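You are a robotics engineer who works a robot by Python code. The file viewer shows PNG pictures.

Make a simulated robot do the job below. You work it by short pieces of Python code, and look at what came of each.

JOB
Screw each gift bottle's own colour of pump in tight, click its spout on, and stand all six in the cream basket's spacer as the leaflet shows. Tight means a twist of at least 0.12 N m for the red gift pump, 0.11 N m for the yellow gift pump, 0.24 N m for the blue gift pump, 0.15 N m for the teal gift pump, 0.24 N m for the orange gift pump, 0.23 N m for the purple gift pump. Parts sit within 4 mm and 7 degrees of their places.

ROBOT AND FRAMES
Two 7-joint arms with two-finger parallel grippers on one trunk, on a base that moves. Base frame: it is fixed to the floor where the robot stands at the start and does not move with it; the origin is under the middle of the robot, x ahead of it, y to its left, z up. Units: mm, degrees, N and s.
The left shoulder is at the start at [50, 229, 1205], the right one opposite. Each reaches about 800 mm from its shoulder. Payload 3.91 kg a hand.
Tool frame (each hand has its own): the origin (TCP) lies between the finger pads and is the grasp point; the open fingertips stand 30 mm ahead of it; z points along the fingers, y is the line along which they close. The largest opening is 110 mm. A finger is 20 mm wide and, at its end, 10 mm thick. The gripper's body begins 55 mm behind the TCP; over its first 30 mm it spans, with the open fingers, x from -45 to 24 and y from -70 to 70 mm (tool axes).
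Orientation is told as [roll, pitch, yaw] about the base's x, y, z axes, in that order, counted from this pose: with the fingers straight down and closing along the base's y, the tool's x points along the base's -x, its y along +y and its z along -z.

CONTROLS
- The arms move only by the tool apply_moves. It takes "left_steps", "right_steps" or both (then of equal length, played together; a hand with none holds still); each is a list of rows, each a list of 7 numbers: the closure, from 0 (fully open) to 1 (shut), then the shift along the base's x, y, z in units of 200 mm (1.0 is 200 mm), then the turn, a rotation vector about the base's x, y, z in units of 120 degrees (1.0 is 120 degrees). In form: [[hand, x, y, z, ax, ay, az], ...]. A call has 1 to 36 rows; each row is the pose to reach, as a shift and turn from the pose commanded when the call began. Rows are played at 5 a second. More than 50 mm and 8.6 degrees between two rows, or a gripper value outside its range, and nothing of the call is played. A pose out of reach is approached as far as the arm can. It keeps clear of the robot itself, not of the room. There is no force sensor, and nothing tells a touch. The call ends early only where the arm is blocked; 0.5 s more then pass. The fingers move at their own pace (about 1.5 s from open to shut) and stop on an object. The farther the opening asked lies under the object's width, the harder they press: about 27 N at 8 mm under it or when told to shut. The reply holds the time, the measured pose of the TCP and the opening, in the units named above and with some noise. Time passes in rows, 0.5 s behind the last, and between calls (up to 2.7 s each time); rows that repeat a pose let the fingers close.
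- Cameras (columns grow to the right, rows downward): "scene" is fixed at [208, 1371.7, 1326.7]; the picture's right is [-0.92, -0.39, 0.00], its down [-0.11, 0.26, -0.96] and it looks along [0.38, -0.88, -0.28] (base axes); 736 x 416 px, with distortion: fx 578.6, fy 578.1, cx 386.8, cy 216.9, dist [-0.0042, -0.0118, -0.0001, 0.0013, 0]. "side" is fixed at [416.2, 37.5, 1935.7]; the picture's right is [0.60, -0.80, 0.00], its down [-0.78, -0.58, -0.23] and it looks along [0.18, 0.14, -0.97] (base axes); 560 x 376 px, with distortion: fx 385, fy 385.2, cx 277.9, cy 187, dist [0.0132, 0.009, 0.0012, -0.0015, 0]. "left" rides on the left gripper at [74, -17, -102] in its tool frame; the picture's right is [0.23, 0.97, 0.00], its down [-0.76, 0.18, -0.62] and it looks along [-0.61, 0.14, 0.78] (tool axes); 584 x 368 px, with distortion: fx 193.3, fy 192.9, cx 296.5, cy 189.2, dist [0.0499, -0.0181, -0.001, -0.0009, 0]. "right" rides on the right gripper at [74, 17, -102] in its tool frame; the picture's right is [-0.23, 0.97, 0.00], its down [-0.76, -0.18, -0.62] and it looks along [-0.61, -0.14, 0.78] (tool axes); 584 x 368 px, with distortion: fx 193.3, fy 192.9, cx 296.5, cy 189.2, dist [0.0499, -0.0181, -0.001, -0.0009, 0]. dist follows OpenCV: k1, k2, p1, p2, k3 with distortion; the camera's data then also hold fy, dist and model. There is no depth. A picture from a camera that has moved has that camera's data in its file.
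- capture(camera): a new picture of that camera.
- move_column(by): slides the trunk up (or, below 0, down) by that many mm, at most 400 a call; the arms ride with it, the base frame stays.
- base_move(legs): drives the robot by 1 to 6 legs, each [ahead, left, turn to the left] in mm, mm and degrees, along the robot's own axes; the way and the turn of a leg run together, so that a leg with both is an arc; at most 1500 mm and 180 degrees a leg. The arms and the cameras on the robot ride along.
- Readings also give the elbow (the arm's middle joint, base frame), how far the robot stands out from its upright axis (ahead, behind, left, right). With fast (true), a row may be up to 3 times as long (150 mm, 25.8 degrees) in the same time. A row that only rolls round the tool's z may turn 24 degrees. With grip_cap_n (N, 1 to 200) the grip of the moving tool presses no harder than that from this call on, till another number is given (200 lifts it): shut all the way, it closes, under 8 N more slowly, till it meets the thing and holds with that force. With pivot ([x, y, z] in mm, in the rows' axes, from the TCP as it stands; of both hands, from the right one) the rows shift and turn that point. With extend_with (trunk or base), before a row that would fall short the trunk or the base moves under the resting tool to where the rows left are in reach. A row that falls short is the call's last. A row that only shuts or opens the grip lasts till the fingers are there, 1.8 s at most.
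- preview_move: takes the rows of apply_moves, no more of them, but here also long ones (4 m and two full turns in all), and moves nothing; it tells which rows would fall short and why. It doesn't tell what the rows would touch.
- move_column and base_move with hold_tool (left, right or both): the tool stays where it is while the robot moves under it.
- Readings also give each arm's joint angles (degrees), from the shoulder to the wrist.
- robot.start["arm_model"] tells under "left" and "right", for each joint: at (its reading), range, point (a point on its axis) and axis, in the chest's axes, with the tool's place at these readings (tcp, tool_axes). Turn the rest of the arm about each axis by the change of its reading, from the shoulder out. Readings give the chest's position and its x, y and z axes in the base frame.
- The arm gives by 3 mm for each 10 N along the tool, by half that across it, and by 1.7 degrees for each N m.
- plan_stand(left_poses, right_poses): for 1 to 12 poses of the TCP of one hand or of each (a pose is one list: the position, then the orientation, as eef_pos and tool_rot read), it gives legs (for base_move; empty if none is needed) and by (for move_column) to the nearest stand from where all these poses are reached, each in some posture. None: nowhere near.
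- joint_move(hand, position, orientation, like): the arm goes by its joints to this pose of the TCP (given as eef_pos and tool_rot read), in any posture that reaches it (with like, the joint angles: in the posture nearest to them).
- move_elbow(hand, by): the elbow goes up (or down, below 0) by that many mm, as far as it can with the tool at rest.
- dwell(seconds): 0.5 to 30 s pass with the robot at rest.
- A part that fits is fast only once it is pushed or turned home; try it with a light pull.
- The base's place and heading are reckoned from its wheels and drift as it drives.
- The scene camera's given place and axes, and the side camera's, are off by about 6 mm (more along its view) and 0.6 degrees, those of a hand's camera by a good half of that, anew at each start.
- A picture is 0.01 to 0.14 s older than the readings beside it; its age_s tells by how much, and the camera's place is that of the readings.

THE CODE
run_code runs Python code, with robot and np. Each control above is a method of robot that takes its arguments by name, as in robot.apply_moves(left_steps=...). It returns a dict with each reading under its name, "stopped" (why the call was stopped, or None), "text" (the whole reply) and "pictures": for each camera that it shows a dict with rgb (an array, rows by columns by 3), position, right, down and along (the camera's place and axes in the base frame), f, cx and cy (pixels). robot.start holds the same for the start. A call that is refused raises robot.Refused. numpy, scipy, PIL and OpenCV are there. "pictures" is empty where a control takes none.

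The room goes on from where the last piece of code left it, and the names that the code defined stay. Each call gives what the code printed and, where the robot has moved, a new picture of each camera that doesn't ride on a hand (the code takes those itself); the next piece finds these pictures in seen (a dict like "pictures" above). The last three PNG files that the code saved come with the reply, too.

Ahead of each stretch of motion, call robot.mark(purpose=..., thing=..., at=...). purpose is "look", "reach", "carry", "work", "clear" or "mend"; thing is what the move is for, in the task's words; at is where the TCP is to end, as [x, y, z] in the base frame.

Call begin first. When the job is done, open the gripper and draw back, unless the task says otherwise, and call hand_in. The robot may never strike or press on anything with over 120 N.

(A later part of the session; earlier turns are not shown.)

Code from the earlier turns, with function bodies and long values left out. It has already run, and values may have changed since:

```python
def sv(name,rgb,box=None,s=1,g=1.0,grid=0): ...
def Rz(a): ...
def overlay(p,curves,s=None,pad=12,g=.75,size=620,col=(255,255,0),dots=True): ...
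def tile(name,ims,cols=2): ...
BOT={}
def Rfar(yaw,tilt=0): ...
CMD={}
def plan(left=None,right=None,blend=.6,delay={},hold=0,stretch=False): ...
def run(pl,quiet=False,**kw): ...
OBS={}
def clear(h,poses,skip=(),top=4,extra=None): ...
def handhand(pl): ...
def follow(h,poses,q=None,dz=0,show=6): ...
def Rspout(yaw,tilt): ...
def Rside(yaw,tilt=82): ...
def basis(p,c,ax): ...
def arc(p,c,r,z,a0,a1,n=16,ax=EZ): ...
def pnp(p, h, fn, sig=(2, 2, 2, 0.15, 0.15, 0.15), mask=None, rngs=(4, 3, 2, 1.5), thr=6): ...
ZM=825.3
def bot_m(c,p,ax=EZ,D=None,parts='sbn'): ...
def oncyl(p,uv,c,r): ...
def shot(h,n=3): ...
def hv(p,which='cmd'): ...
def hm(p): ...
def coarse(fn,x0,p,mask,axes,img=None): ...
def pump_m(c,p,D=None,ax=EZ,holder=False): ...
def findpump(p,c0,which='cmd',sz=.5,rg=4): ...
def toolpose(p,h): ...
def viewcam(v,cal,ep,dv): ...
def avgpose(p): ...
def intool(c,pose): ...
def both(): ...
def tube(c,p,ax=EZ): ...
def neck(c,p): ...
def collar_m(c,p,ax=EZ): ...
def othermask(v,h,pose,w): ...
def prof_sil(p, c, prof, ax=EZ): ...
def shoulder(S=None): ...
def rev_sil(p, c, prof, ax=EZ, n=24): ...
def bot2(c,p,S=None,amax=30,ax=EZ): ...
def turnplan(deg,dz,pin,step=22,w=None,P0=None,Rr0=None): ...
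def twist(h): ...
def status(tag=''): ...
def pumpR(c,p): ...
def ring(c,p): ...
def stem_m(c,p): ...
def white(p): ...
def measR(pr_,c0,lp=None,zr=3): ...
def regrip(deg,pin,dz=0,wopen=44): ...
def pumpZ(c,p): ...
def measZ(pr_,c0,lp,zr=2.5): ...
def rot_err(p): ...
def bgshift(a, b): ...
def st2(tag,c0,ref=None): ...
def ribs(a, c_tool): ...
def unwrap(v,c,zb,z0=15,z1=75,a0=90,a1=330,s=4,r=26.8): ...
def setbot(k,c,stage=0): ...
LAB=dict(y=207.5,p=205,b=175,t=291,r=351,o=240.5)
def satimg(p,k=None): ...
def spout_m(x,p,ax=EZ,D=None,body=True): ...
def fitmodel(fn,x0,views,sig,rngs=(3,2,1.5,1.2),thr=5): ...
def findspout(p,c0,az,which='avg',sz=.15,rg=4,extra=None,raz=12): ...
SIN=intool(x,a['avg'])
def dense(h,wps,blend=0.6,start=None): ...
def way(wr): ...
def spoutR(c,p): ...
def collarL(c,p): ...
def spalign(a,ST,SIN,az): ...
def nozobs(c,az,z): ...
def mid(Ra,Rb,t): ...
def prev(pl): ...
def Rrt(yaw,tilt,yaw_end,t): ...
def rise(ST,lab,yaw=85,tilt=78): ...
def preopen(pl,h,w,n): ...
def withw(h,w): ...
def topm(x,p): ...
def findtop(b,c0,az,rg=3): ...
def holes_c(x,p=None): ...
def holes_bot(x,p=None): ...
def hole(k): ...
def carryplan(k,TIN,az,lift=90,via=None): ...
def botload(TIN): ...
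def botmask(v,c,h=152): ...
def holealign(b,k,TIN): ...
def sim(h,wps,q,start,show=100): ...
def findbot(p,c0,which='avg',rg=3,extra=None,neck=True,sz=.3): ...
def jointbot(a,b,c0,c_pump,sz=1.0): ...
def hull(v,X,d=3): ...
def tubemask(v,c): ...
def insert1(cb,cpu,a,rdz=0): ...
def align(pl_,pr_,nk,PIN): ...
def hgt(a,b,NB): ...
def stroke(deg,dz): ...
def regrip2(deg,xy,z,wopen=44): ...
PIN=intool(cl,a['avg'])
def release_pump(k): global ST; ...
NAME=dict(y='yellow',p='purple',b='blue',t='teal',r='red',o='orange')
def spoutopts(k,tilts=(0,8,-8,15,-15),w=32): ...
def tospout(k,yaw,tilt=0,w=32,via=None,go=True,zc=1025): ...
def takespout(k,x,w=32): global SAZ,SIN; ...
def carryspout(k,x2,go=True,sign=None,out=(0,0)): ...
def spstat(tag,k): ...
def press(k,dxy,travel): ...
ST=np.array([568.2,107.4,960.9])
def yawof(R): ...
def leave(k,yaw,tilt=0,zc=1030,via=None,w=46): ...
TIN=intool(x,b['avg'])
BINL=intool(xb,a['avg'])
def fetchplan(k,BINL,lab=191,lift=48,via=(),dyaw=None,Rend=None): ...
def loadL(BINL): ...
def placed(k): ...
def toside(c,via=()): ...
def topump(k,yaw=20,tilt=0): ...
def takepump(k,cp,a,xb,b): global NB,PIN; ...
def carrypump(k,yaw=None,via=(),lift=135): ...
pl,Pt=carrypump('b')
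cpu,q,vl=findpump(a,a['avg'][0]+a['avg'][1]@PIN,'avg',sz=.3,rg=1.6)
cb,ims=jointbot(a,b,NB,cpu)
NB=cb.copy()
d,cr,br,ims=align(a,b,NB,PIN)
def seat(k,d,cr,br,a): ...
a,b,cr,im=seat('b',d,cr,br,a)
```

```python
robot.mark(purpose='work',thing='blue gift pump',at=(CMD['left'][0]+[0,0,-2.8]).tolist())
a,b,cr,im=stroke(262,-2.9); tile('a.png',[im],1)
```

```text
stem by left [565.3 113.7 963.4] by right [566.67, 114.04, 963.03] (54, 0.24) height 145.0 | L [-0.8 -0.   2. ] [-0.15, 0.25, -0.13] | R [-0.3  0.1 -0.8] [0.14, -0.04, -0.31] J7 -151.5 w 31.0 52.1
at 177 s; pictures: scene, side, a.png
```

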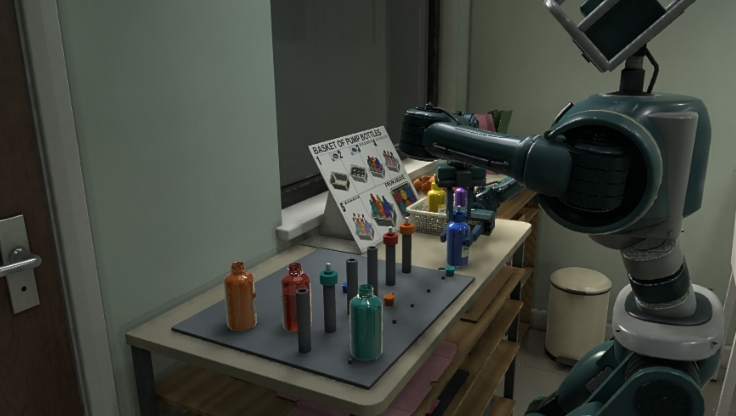

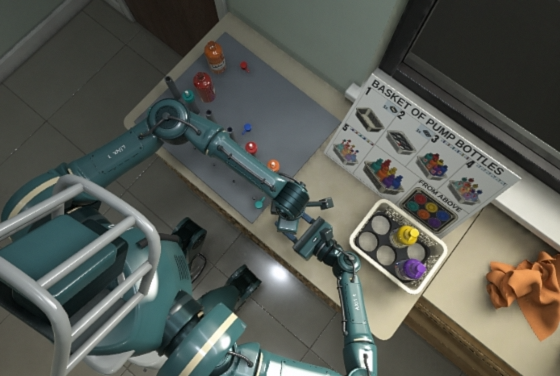

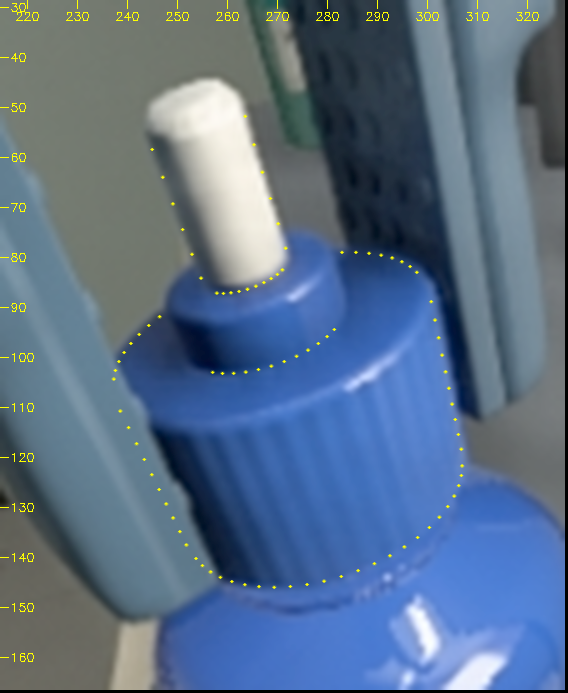

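```python
def regr(k,cr,a):
    global PIN
    c=a['avg'][0]+a['avg'][1]@PIN; s=(c+cr)/2; xy=np.r_[(s[0]+NB[0])/2,(s[1]+NB[1])/2]
    robot.mark(purpose='work',thing=NAME[k]+' gift pump',at=[xy[0],xy[1],s[2]-3])
    run({'left':regrip2(300,xy,s[2]-3.2)},quiet=True)
    a,b=both(); cl,q,vl=findpump(a,s,'avg',sz=.4,rg=2.4); PIN=intool(cl,a['avg']); print('pump',cl,q,'PIN',PIN)
    cr,im=hgt(a,b,NB); tile('a.png',[overlay(vl,pump_m(cl,vl),s=8,pad=20,g=.7),im],2); return a,b,cr
a,b,cr=regr('b',cr,a)
```

```text
pump [566.  113.8 963.4] (63, 0.23) PIN [ 0.4  0.3 -3.5]
stem by left [566.  113.8 963.4] by right [566.46, 114.06, 962.99] (37, 0.16) height 145.0 | L [ 0.6 -0.  -0.1] [0.07, -0.02, -0.19] | R [-0.3  0.2 -0.8] [0.08, -0.01, -0.24] J7 141.0 w 30.8 52.1
at 182 s; pictures: scene, side, a.png
```

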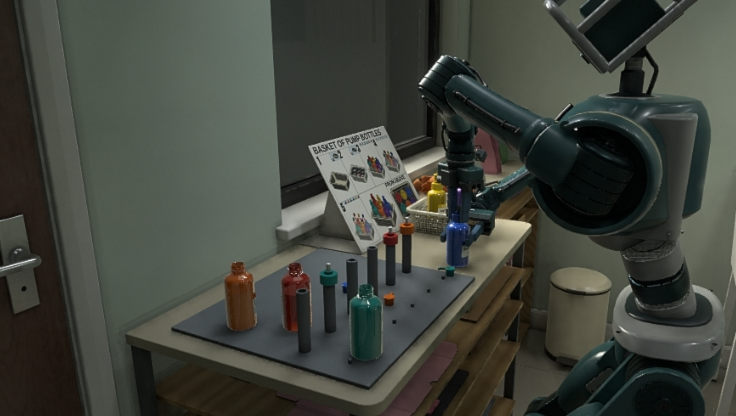

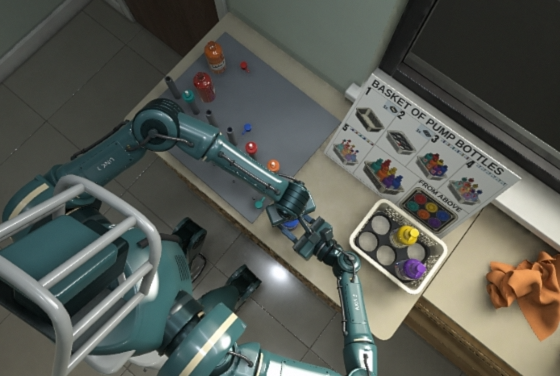

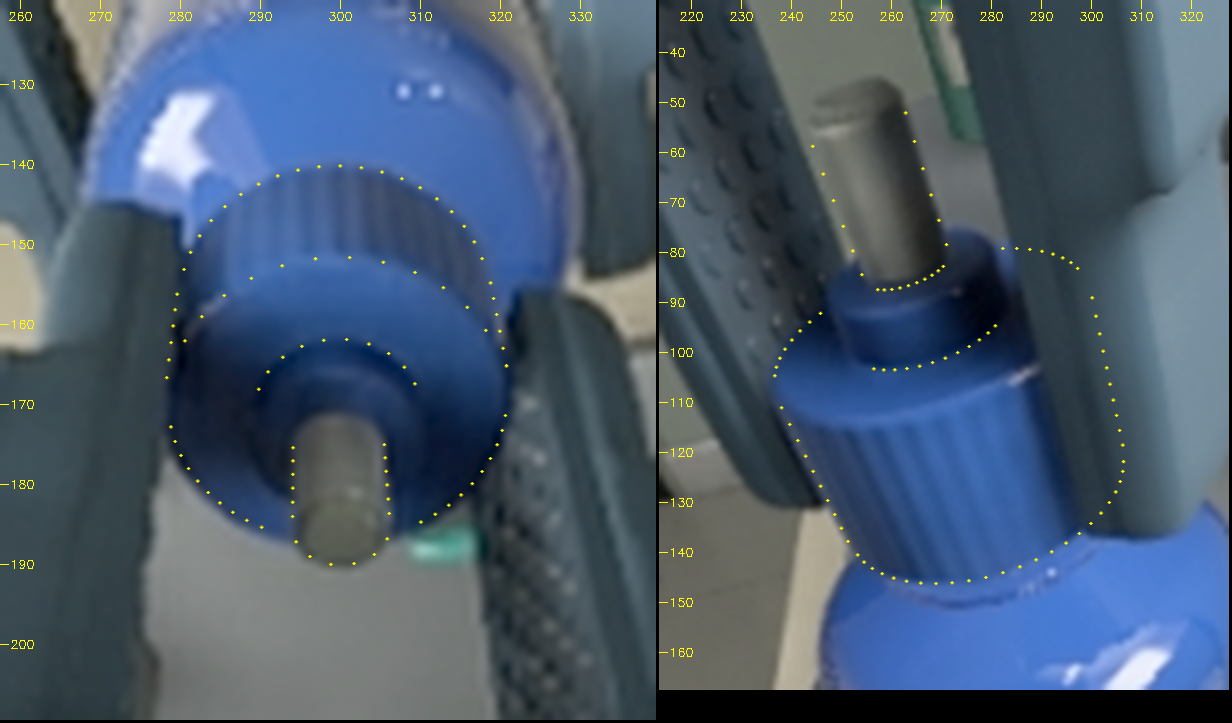

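```python
eL0=rot_err(a)[2]; eR0=rot_err(b)[2]
robot.mark(purpose='work',thing='blue gift pump',at=(CMD['left'][0]+[0,0,-2.6]).tolist())
a,b,cr,im=stroke(275,-2.6); print('twist L %.2f R %.2f N m'%((rot_err(a)[2]-eL0)/1.7,(rot_err(b)[2]-eR0)/1.7))
tile('a.png',[im,unwrap(hv(b,'avg'),cr,NB[2],a0=200,a1=330)],1)
```

```text
stem by left [566.  113.6 959.5] by right [567.24, 114.06, 960.72] (20, 0.24) height 142.7 | L [ 0.6 -0.2 -1.4] [0.09, 0.22, 0.65] | R [-0.2  0.7 -0.6] [-0.1, 0.04, -1.04] J7 -126.2 w 30.8 52.1
twist L 0.49 R -0.47 N m
at 187 s; pictures: scene, side, a.png
```

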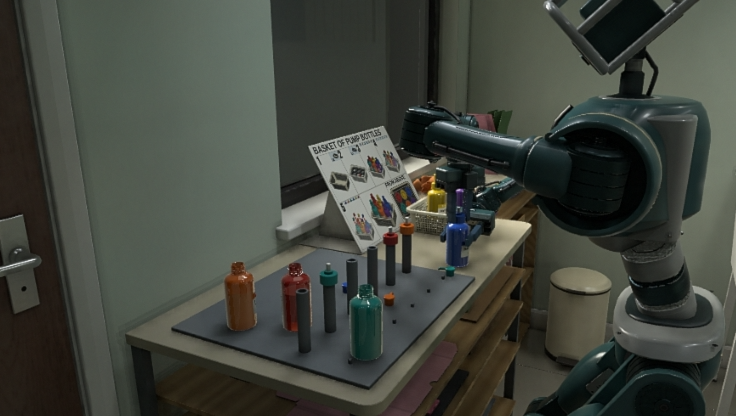

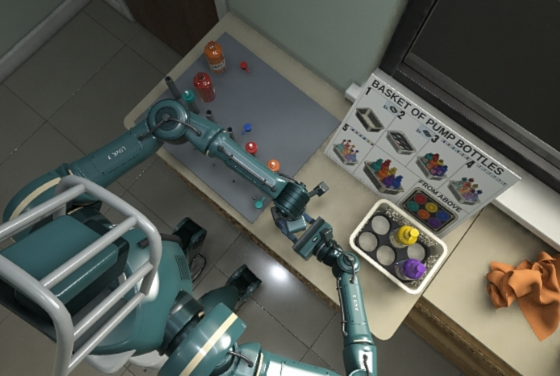

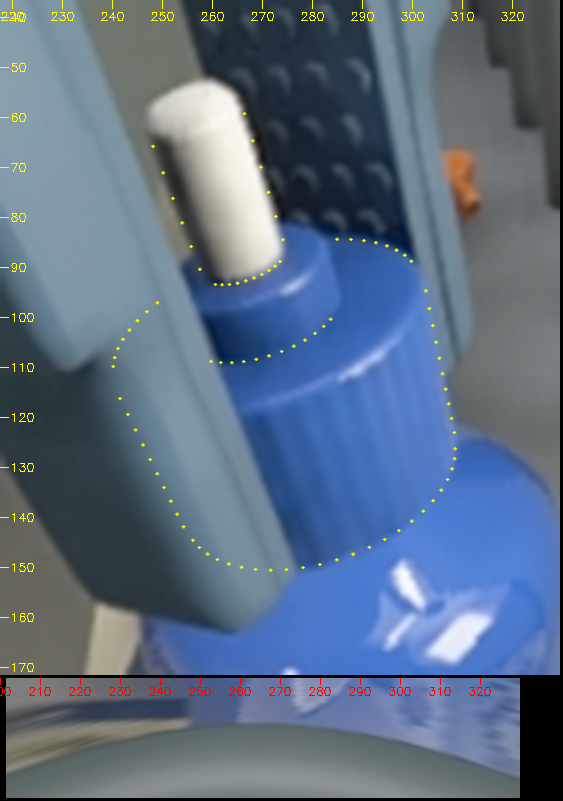

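```python
im,uw,a,b=release_pump('b'); print(rot_err(a),rot_err(b),'yaw',yawof(CMD['left'][1]))
ST[2]=960.9
tile('a.png',[im,unwrap(hv(b,'avg'),ST,NB[2],a0=200,a1=330)],1)
spoutopts('b',tilts=(0,))
pl,Ps=tospout('b',-182,0,go=False); follow('left',pl['left']);
```

```text
stem by left [565.5 113.1 960.1] by right [566.54, 114.05, 960.51] (44, 0.29) height 142.5 | L [ 0.1 -0.7 -0.8] [-0.01, 0.18, 0.27] | R [-0.6  0.5 -0.7] [-0.01, -0.03, -0.17] J7 -126.5 w 42.2 52.1
left sees [565.1 113.  960.7] (84, 0.48)
ST [565.8 113.5 961.7]
[-0.   0.2  0.3] [-0.  -0.  -0.2] yaw 143.00000000000006
b 0 [((22.0, 'hold_b', 'cam'), -2), ((22.0, 'hold_b', 'cam'), -14), ((22.0, 'hold_b', 'cam'), -27), ((17.3, 'pump_r', 'cam'), 10)]
left clearance [('hold_b', (11.0, 'body', 13)), ('sp_b', (12.1, 'finger', 13)), ('bot_b', (13.0, 'finger', 0)), ('pump_o', (27.0, 'finger', 3)), ('table', (30.1, 'finger', 13))]
left clearance [('table', (4.1, 'finger', 0)), ('sp_b', (5.1, 'finger', 0)), ('hold_b', (6.3, 'body', 0)), ('pump_r', (31.2, 'body', 0)), ('hold_p', (36.0, 'body', 0))]
hand-hand (25.6, 0)
16 rows: every row is in reach
  0 [565. 114. 961.] [  97.  -12.  -96.   75.   99.  -84. -126.] 0.0 elbow [ 549.  413. 1178.]
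  6 [ 648.  252. 1016.] [ 104.   11.  -97.   85.  104.  -87. -123.] 0.0 elbow [ 559.  539. 1218.]
  12 [727. 384. 944.] [  99.   27. -106.   82.  100.  -79. -125.] 0.0 elbow [ 549.  621. 1186.]
  15 [727. 384. 885.] [  94.   26. -109.   80.   97.  -74. -125.] 0.0 elbow [ 553.  615. 1157.]
at 189 s; pictures: scene, side, a.png
```

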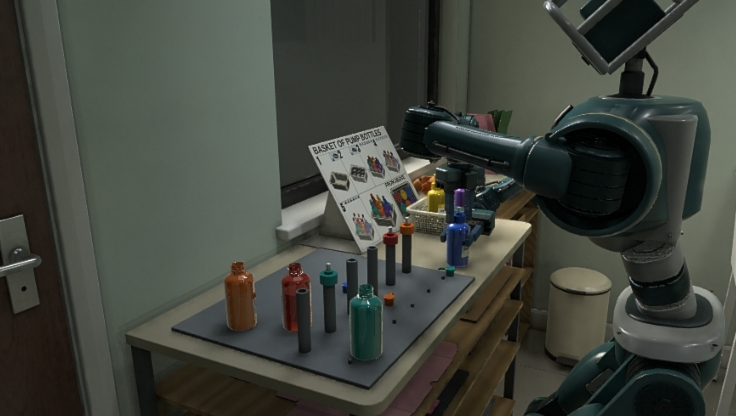

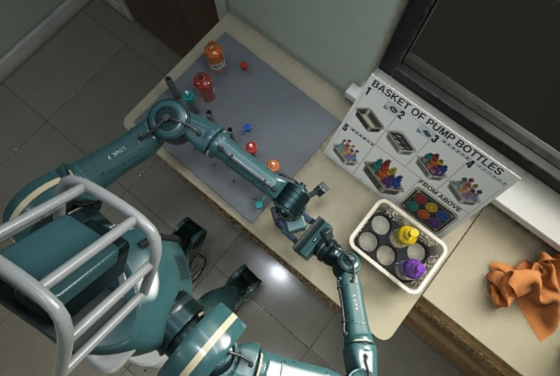

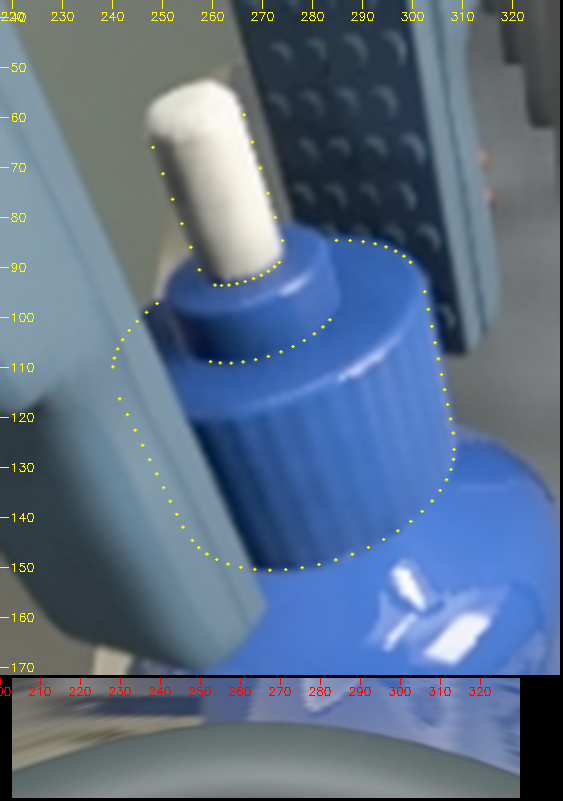

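```python
Pc=CMD['left'][0]
via=[(np.array([600,185,1022.]),Rspout(-160,0)),(np.array([680,305,1028.]),Rspout(-75,0))]
pl,Ps=tospout('b',-2,0,via=via,go=False,zc=1015); follow('left',pl['left'],show=4);
```

```text
left clearance [('sp_b', (12.1, 'finger', 32)), ('bot_b', (16.6, 'finger', 0)), ('hold_b', (27.8, 'body', 32)), ('table', (30.1, 'finger', 32)), ('pump_r', (31.3, 'body', 32))]
left clearance [('table', (4.1, 'finger', 0)), ('sp_b', (5.1, 'finger', 0)), ('hold_b', (22.0, 'cam', 0)), ('pump_r', (28.3, 'cam', 0)), ('hold_r', (34.3, 'cam', 0))]
hand-hand (25.7, 0)
35 rows: every row is in reach
  0 [565. 114. 961.] [  97.  -12.  -96.   75.   99.  -84. -126.] 0.0 elbow [ 549.  413. 1178.]
  4 [ 574.  132. 1011.] [ 103.   -9.  -94.   77.  104.  -87. -113.] 0.0 elbow [ 549.  432. 1211.]
  8 [ 594.  172. 1019.] [106.  -1. -96.  82. 106. -86. -84.] 0.0 elbow [ 554.  470. 1226.]
  12 [ 620.  216. 1024.] [107.   6. -99.  85. 108. -85. -57.] 0.0 elbow [ 555.  508. 1235.]
  16 [ 651.  261. 1026.] [ 109.   12. -102.   86.  110.  -84.  -32.] 0.0 elbow [ 552.  544. 1242.]
  20 [ 680.  306. 1028.] [ 111.   17. -106.   85.  111.  -83.   -7.] 0.0 elbow [ 546.  573. 1249.]
  24 [ 701.  341. 1022.] [ 113.   21. -111.   84.  113.  -81.   19.] 0.0 elbow [ 540.  592. 1252.]
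  28 [ 722.  375. 1016.] [ 114.   23. -115.   81.  114.  -79.   45.] 0.0 elbow [ 535.  606. 1254.]
  32 [727. 384. 913.] [ 103.   24. -119.   81.  107.  -69.   53.] 0.0 elbow [ 550.  606. 1203.]
  34 [727. 384. 885.] [ 100.   23. -118.   80.  104.  -68.   54.] 0.0 elbow [ 554.  605. 1184.]
at 190 s; pictures: scene, side
```

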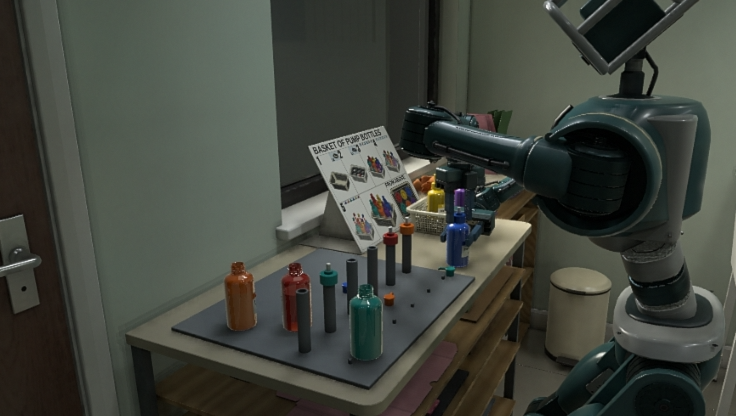

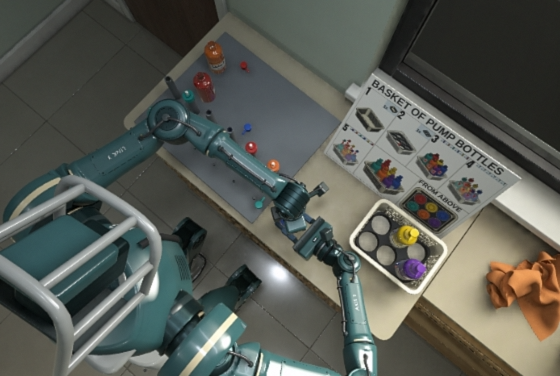

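```python
x,a=tospout('b',-2,0,via=via,go=True,zc=1015)
```

```text
left clearance [('sp_b', (12.1, 'finger', 32)), ('bot_b', (16.6, 'finger', 0)), ('hold_b', (27.8, 'body', 32)), ('table', (30.1, 'finger', 32)), ('pump_r', (31.3, 'body', 32))]
left clearance [('table', (4.1, 'finger', 0)), ('sp_b', (5.1, 'finger', 0)), ('hold_b', (22.0, 'cam', 0)), ('pump_r', (28.3, 'cam', 0)), ('hold_r', (34.3, 'cam', 0))]
hand-hand (25.7, 0)
35 rows: every row is in reach
left [727.9 383.5 885.4] err [ 0.9 -0.6 -0. ] [-0.09, 0.2, 0.3] w 32.1 q [ 101.1   22.5 -120.5   79.8  106.1  -66.6   53.2] el [550.9, 600.5, 1188.8]
t 199.0 chest [191.9, 291.7, 1144.0] stopped None
[728.9 384.8 844.4 181.7] (74, 0.25) BA [727.  384.1 844.4] track [ 1.4 -0.6  0.2]
at 200 s; pictures: scene, side, a.png
```

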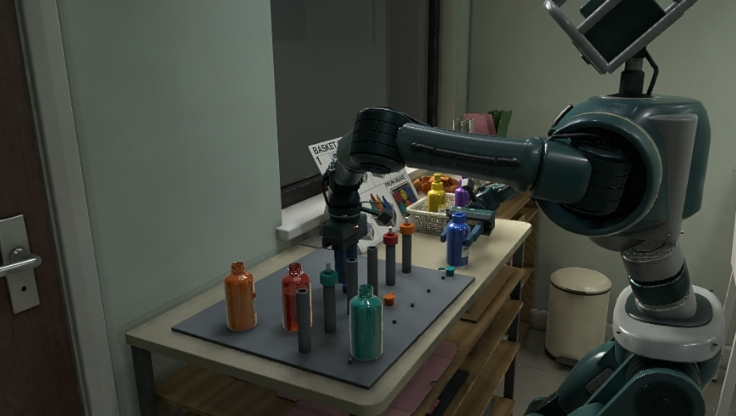

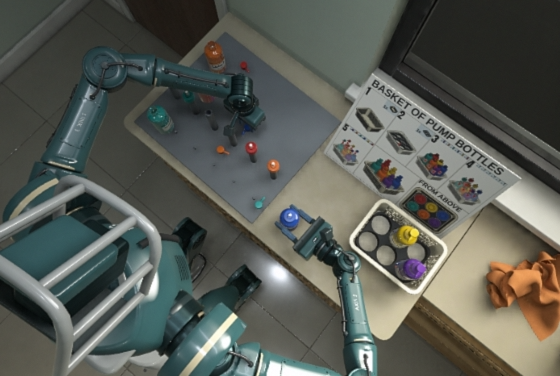

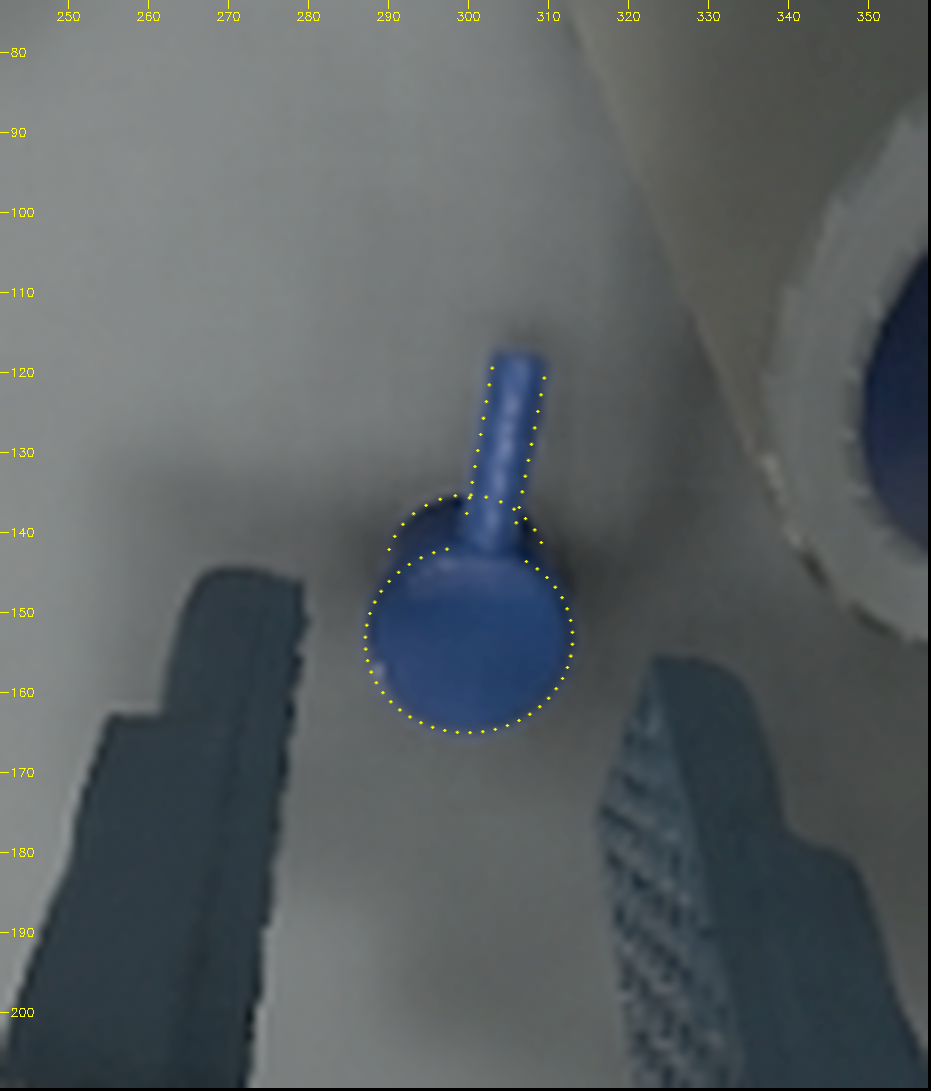

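```python
x[:2]-=0.5*(a['avg'][0]-CMD['left'][0])[:2]
im,x2=takespout('b',x); tile('a.png',[im],1); print(LAB['b'],ST)
pl=carryspout('b',x2,go=False)
```

```text
left [728.3 384.4 859.7] err [ 0.6 -0.3 -0.2] [-0.09, 0.2, 0.3] w 18.8 q [  98.    21.9 -121.    78.3  104.3  -64.5   53.1] el [555.9, 597.3, 1172.6]
t 204.0 chest [191.9, 291.7, 1143.9] stopped None
[728.8 384.8 844.4 182.6] (38, 0.25) SIN [-0.1  0.6 15.8]
189 [565.8 113.5 960.9]
turn 6.437411191405204
left clearance [('bot_b', (7.7, 'finger', 15)), ('hold_b', (22.5, 'load', 0)), ('pump_r', (31.0, 'cam', 0)), ('pump_o', (35.9, 'load', 9))]
hand-hand (54.4, 15)
16 rows: every row is in reach
at 205 s; pictures: scene, side, a.png
```

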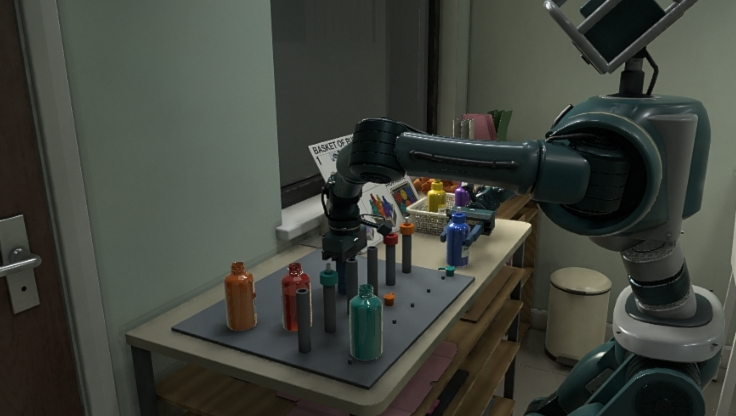

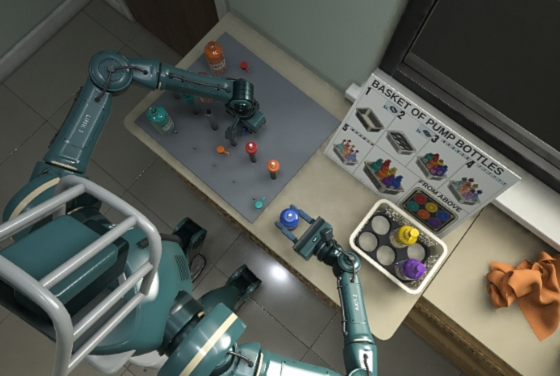

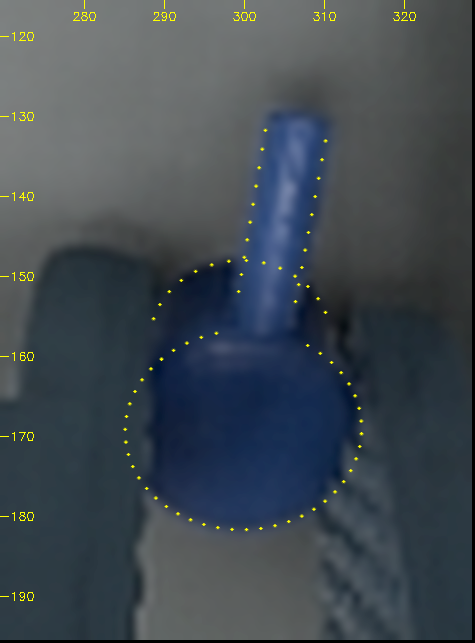

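```python
a,d,im=carryspout('b',x2); b=shot('right'); b['avg']=avgpose(b)
vr=hv(b,'avg'); xs_=np.r_[a['avg'][0]+a['avg'][1]@SIN,LAB['b']]
tile('a.png',[im,overlay(vr,collar_m(ST,vr)[:5]+spoutR(xs_,vr),s=4,pad=20,g=.8),unwrap(hv(a,'avg'),ST,817.5,z0=10,z1=85,a0=110,a1=270)],2)
```

```text
turn 6.437411191405204
left clearance [('bot_b', (7.7, 'finger', 15)), ('hold_b', (22.5, 'load', 0)), ('pump_r', (31.0, 'cam', 0)), ('pump_o', (35.9, 'load', 9))]
hand-hand (54.4, 15)
16 rows: every row is in reach
left [ 566.2  111.5 1002.9] err [ 0.4 -1.4  2.2] [-0.19, -0.12, -0.04] w 18.7 q [ 114.5  -14.8 -108.4   74.1  120.6  -74.6   89. ] el [521.4, 403.2, 1261.5]
t 209.6 chest [191.8, 291.7, 1144.0] stopped None
stem [567.8 113.4 960.9] (38, 0.22) spout [566.7 112.5 986.5 189. ] offset [1.1, 0.88, -25.63]
track [ 0.9 -1.   1.6]
at 211 s; pictures: scene, side, a.png
```

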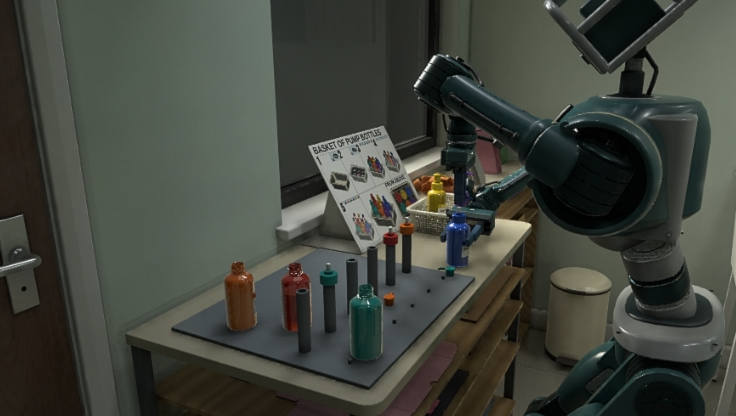

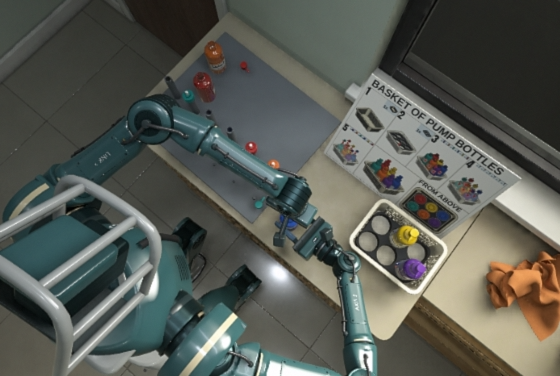

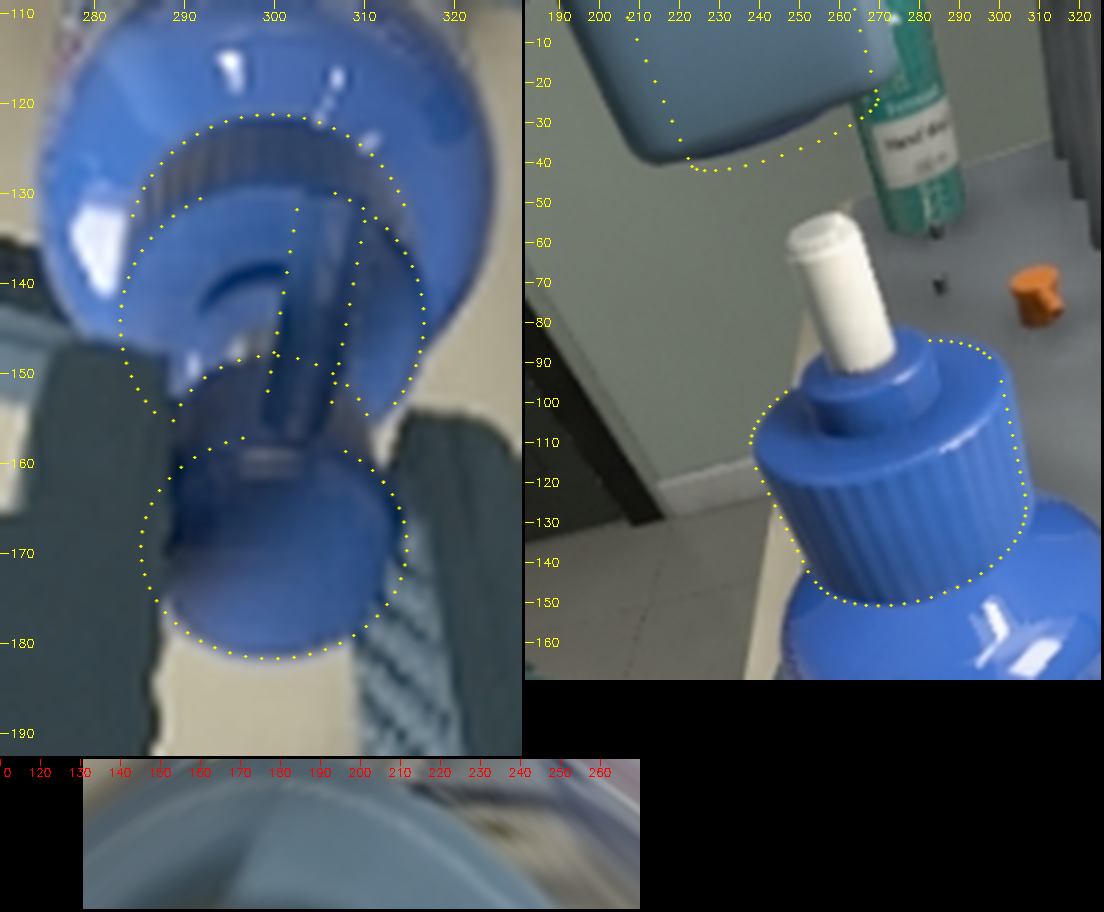

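```python
ims,a,b,cr=press('b',(0.55,0.8),24.8); tile('a.png',ims,2)
```

```text
home spout top [567.4 114.6 965.9] stem top [566.  113.5 960.6] (47, 0.48) above stem 5.3 L [1.  0.3 5.8] R [-0.9  0.4 -0.7] w 18.7
at 214 s; pictures: scene, side, a.png
```

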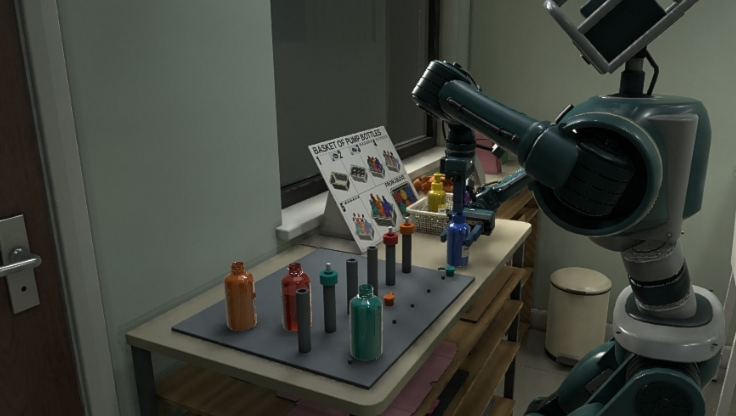

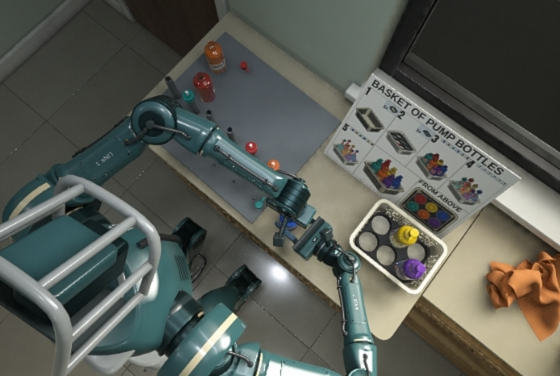

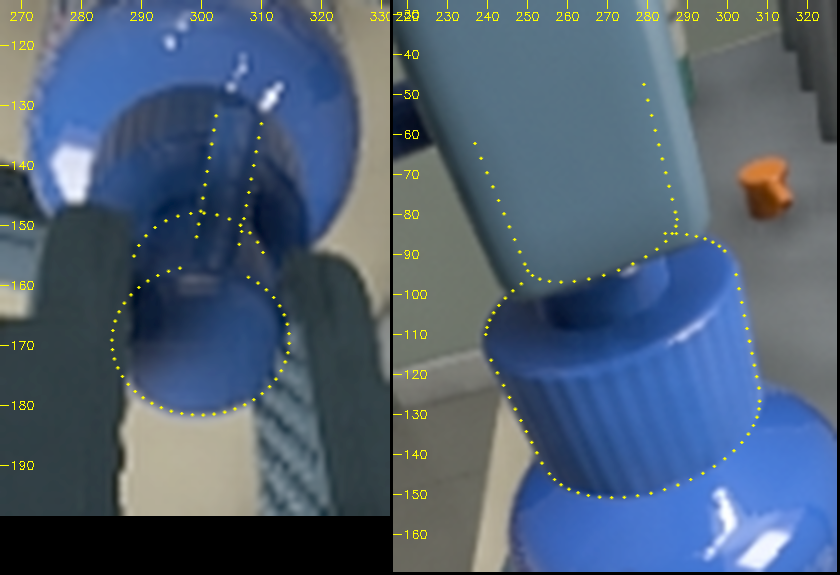

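```python
def pull(k,up):
    Pc=CMD['left'][0].copy(); robot.mark(purpose='work',thing=NAME[k]+' spout',at=(Pc+[0,0,up-3]).tolist())
    run(plan(left=[(Pc+[0,0,up],None,None,5)],blend=.4),quiet=True); return spstat('pull',k)
ims2,a,b,cr=pull('b',10.2); tile('a.png',[ims[1],ims2[1]],2)
```

```text
pull spout top [567.1 115.1 967.9] stem top [566.7 113.5 962.5] (45, 0.35) above stem 5.4 L [ 0.6  0.8 -2.4] R [-0.2  0.9  0.8] w 18.7
at 216 s; pictures: scene, side, a.png
```

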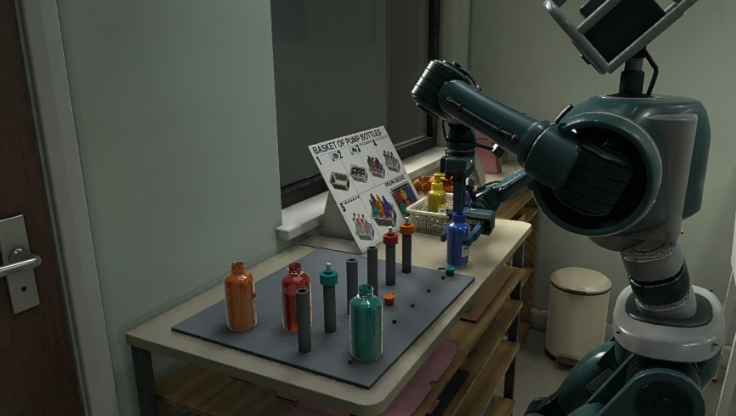

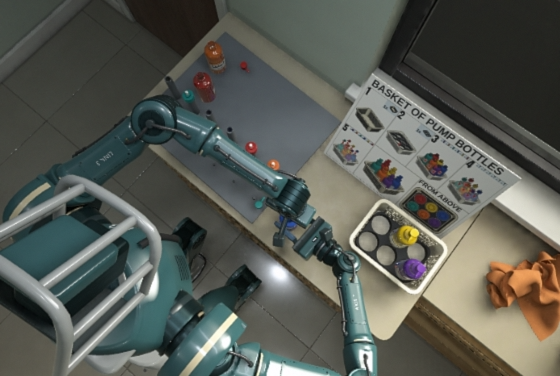

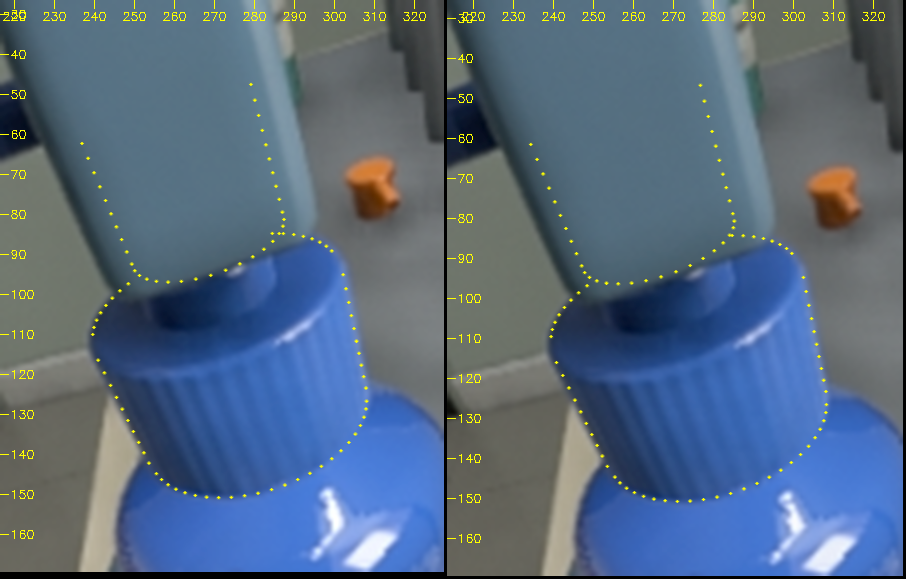

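```python
def handover(k,knext,yaw,tilt=0,down=4.0,via=None,zc=1030,go=True):
    setbot(k,np.r_[ST[:2],ST[2]-143.7],2); OBS['noz_'+k]=nozobs(ST,LAB[k],ST[2]+4)
    sav={h:list(CMD[h]) for h in CMD}; P=CMD['left'][0]+[0,0,-down]; Rl=CMD['left'][1]; Pr,Rr,_=CMD['right']
    CMD['left']=[P,Rl,36]; withw('right',76)
    wp,Pg,Rg=leave(knext,yaw,tilt,zc,via); pl=plan(left=wp,right=rise(ST,LAB[k])[1:],delay={'right':4})
    clear('left',pl['left'][1:]); clear('right',pl['right']); handhand(pl); clear('left',[(Pg,Rg,44)])
    if not go: follow('left',pl['left'])
    for h in sav: CMD[h]=sav[h]
    if not go: return
    robot.mark(purpose='clear',thing=NAME[k]+' spout',at=P.tolist())
    run({'left':[(P,Rl,8),(P,Rl,36)],'right':[(Pr,Rr,40),(Pr,Rr,76)]},quiet=True)
    robot.mark(purpose='reach',thing=NAME[k]+' gift bottle (right hand), '+NAME[knext]+' gift bottle (left hand)',at=(ST+[0,0,-3.6]).tolist())
    run(pl); a,b=both()
    x,q,v=findtop(b,ST,LAB[k],rg=1.5); print('top',x,q,'in tool',intool(x,b['avg']))
    xb,qb,imb=findbot(a,np.r_[BOT[knext][:2],ZM]); print(knext,xb,qb,BOT[knext],'track',a['avg'][0]-CMD['left'][0])
    tile('a.png',[overlay(v,topm(x,v),s=6,pad=30,g=.75),imb],2); return a,b,x,xb
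ST=np.array([566.3,113.9,960.8])
handover('b','t',75,go=False)
```

```text
left clearance [('bot_b', (8.3, 'finger', 0)), ('noz_b', (16.5, 'finger', 0)), ('bot_t', (18.0, 'finger', 20)), ('pump_t', (60.5, 'finger', 20))]
right clearance [('noz_b', (5.0, 'finger', 9)), ('bot_b', (8.2, 'finger', 11)), ('basket', (13.7, 'body', 0)), ('table', (33.5, 'body', 3))]
hand-hand (41.6, 0)
left clearance [('bot_t', (7.5, 'finger', 0)), ('pump_t', (56.4, 'finger', 0)), ('hold_t', (62.1, 'finger', 0)), ('hold_y', (64.2, 'finger', 0))]
  0 [566. 114. 986.] [ 111.  -14. -108.   75.  117.  -75.   91.] 0.0 elbow [ 529.  404. 1246.]
  6 [ 573.  303. 1029.] [ 119.   21. -108.  109.  114.  -76.  116.] 0.0 elbow [ 525.  592. 1284.]
  12 [ 581.  566. 1022.] [ 128.   69. -120.  121.  104.  -89.  123.] 0.0 elbow [ 384.  793. 1215.]
  18 [582. 596. 993.] [ 122.   75. -118.  121.   98.  -88.  123.] 0.0 elbow [ 366.  806. 1188.]
  21 [582. 596. 993.] [ 122.   75. -118.  121.   98.  -88.  123.] 0.0 elbow [ 366.  806. 1188.]
at 216 s; pictures: none, as the robot has not moved
```

```python
def rise(ST,lab,yaw=85,tilt=78):
    Pr=CMD['right'][0]; ye=lab-180; Pt=np.array(ST)+[0,0,-3.6]; back=-Rz(yaw)@np.array([1.,0,0])
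    return [(Pr,None,76),(Pr+back*6+[0,0,32],Rfar(yaw,tilt-22),86,20),(Pt+[0,0,4],Rrt(yaw,25,ye,.3),80),(Pt+[0,0,8],Rrt(yaw,6,ye,.75),58),(Pt+[0,0,3],Rfar(ye,0),48),(Pt,None,48,8)]
a,b,x,xb=handover('b','t',75)
sv('b.png',unwrap(hv(a,'avg'),xb,ZM,z0=10,z1=85,a0=170,a1=340));
```

```text
left clearance [('bot_b', (8.3, 'finger', 0)), ('noz_b', (16.5, 'finger', 0)), ('bot_t', (18.0, 'finger', 20)), ('pump_t', (60.5, 'finger', 20))]
right clearance [('noz_b', (6.1, 'finger', 3)), ('bot_b', (8.3, 'finger', 21)), ('basket', (13.7, 'body', 0)), ('table', (33.5, 'body', 3))]
hand-hand (41.6, 0)
left clearance [('bot_t', (7.5, 'finger', 0)), ('pump_t', (56.4, 'finger', 0)), ('hold_t', (62.1, 'finger', 0)), ('hold_y', (64.2, 'finger', 0))]
left [582.5 596.4 991.9] err [ 0.1 -0.  -0.9] [-0.1, 0.03, 0.0] w 45.5 q [ 127.6   73.6 -124.9  120.4   99.5  -86.3  122.3] el [364.7, 801.5, 1200.8]
right [565.6 114.2 956.8] err [-0.7  0.3 -0.4] [0.08, 0.11, -0.2] w 48.1 q [ 122.5   37.1 -127.5  119.1  -73.8   64.3   57.2] el [439.3, -130.0, 1272.0]
t 222.2 chest [191.5, 292.6, 1143.2] stopped None
top [563.9 113.9 961.  185.8] (105, 0.39) in tool [-1.5 -0.2 -3.9]
t [582.4 596.9 825.3] (77, 0.62) [582.4 596.4 948.7] track [ 0.6 -0.8 -1.2]
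at 223 s; pictures: scene, side, a.png, b.png
```

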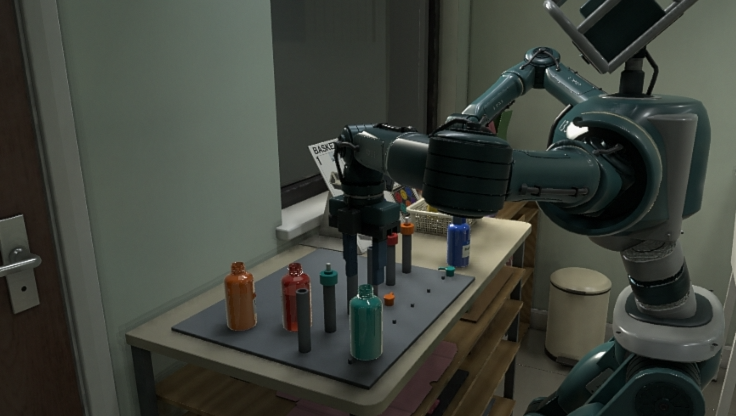

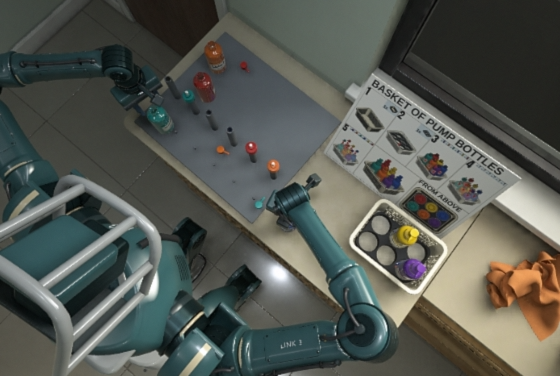

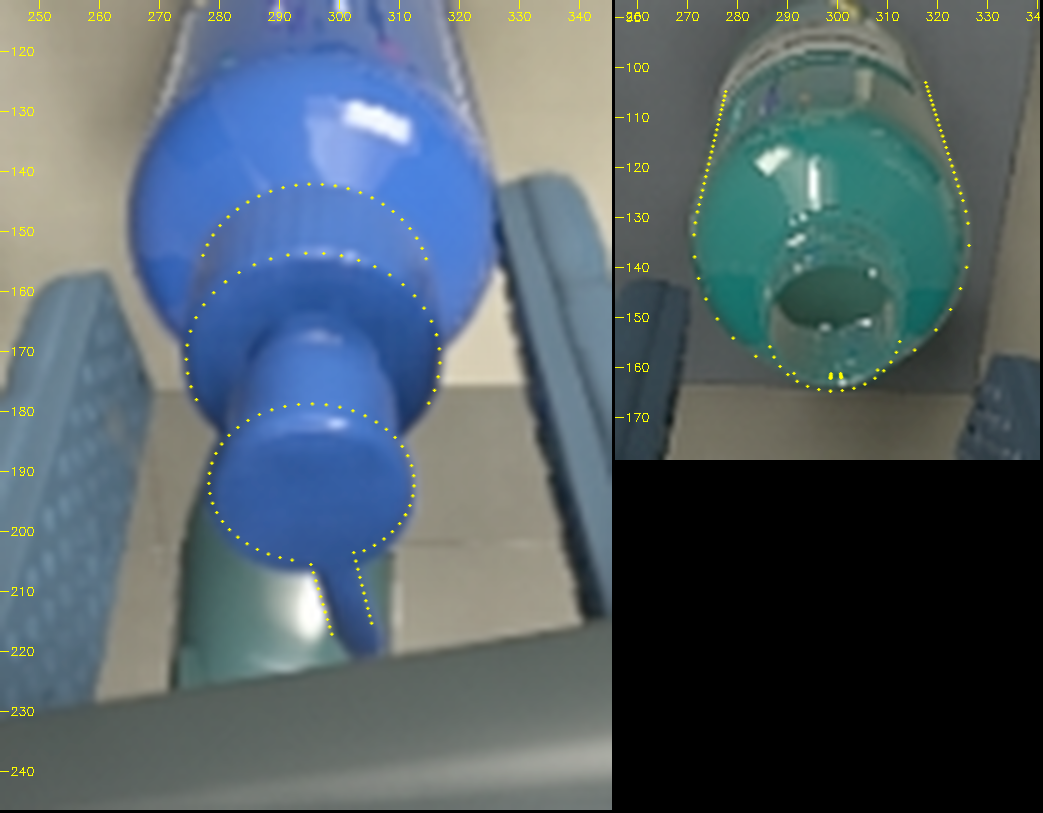

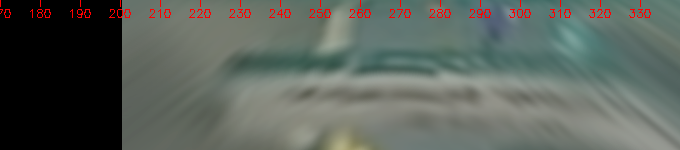

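```python
def takeboth(k,knext,xb,a):
    global TIN,BINL
    e=a['avg'][0]-CMD['left'][0]; Rl=CMD['left'][1]; c=.6*xb[:2]+.4*BOT[knext][:2]-.5*e[:2]; Pl=np.r_[c,ZM+110.5]-Rl[:,2]*30
    robot.mark(purpose='reach',thing=NAME[knext]+' gift bottle',at=Pl.tolist())
    pl=plan(left=[(Pl+[0,0,14],None,44,14),(Pl,None,42,10)]); pl['left'].append((Pl,Rl,12))
    n=len(pl['left']); Pr,Rr,_=CMD['right']; pl['right']=[(Pr,Rr,48)]*(n-1)+[(Pr,Rr,20)]
    run(pl); a,b=both()
    x,q,v=findtop(b,ST,LAB[k],rg=1.5); TIN=intool(x,b['avg']); print('top',x,q,'TIN',TIN)
    x2,qb,imb=findbot(a,xb,neck=False,rg=1.5); BINL=intool(np.r_[(x2[:2]+xb[:2])/2,ZM],a['avg']); print(knext,x2,qb,'in tool',BINL)
    tile('a.png',[overlay(v,topm(x,v),s=6,pad=30,g=.75),imb],2)
    for n_ in('bot_'+k,'noz_'+k,'bot_'+knext): OBS.pop(n_)
    return a,b,x
LAB['t']=289.5
a,b,x=takeboth('b','t',xb,a)
```

```text
left [582.9 598.  965.7] err [ 0.9  0.9 -0.1] [-0.05, 0.22, 0.2] w 23.3 q [ 124.2   74.1 -126.2  120.9   96.2  -82.9  122.6] el [366.3, 806.1, 1190.8]
right [565.3 112.5 957.3] err [-1.  -1.4  0.1] [0.1, 0.02, -0.1] w 31.0 q [ 122.5   37.1 -127.5  119.3  -73.8   64.3   57.2] el [437.9, -128.4, 1273.1]
t 225.3 chest [191.5, 292.6, 1143.2] stopped None
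top [565.2 113.4 960.9 186.1] (72, 0.3) TIN [-0.5 -0.  -3.8]
t [583.6 597.6 825.3] (59, 0.33) in tool [  0.5  -0.3 140.8]
at 226 s; pictures: scene, side, a.png
```

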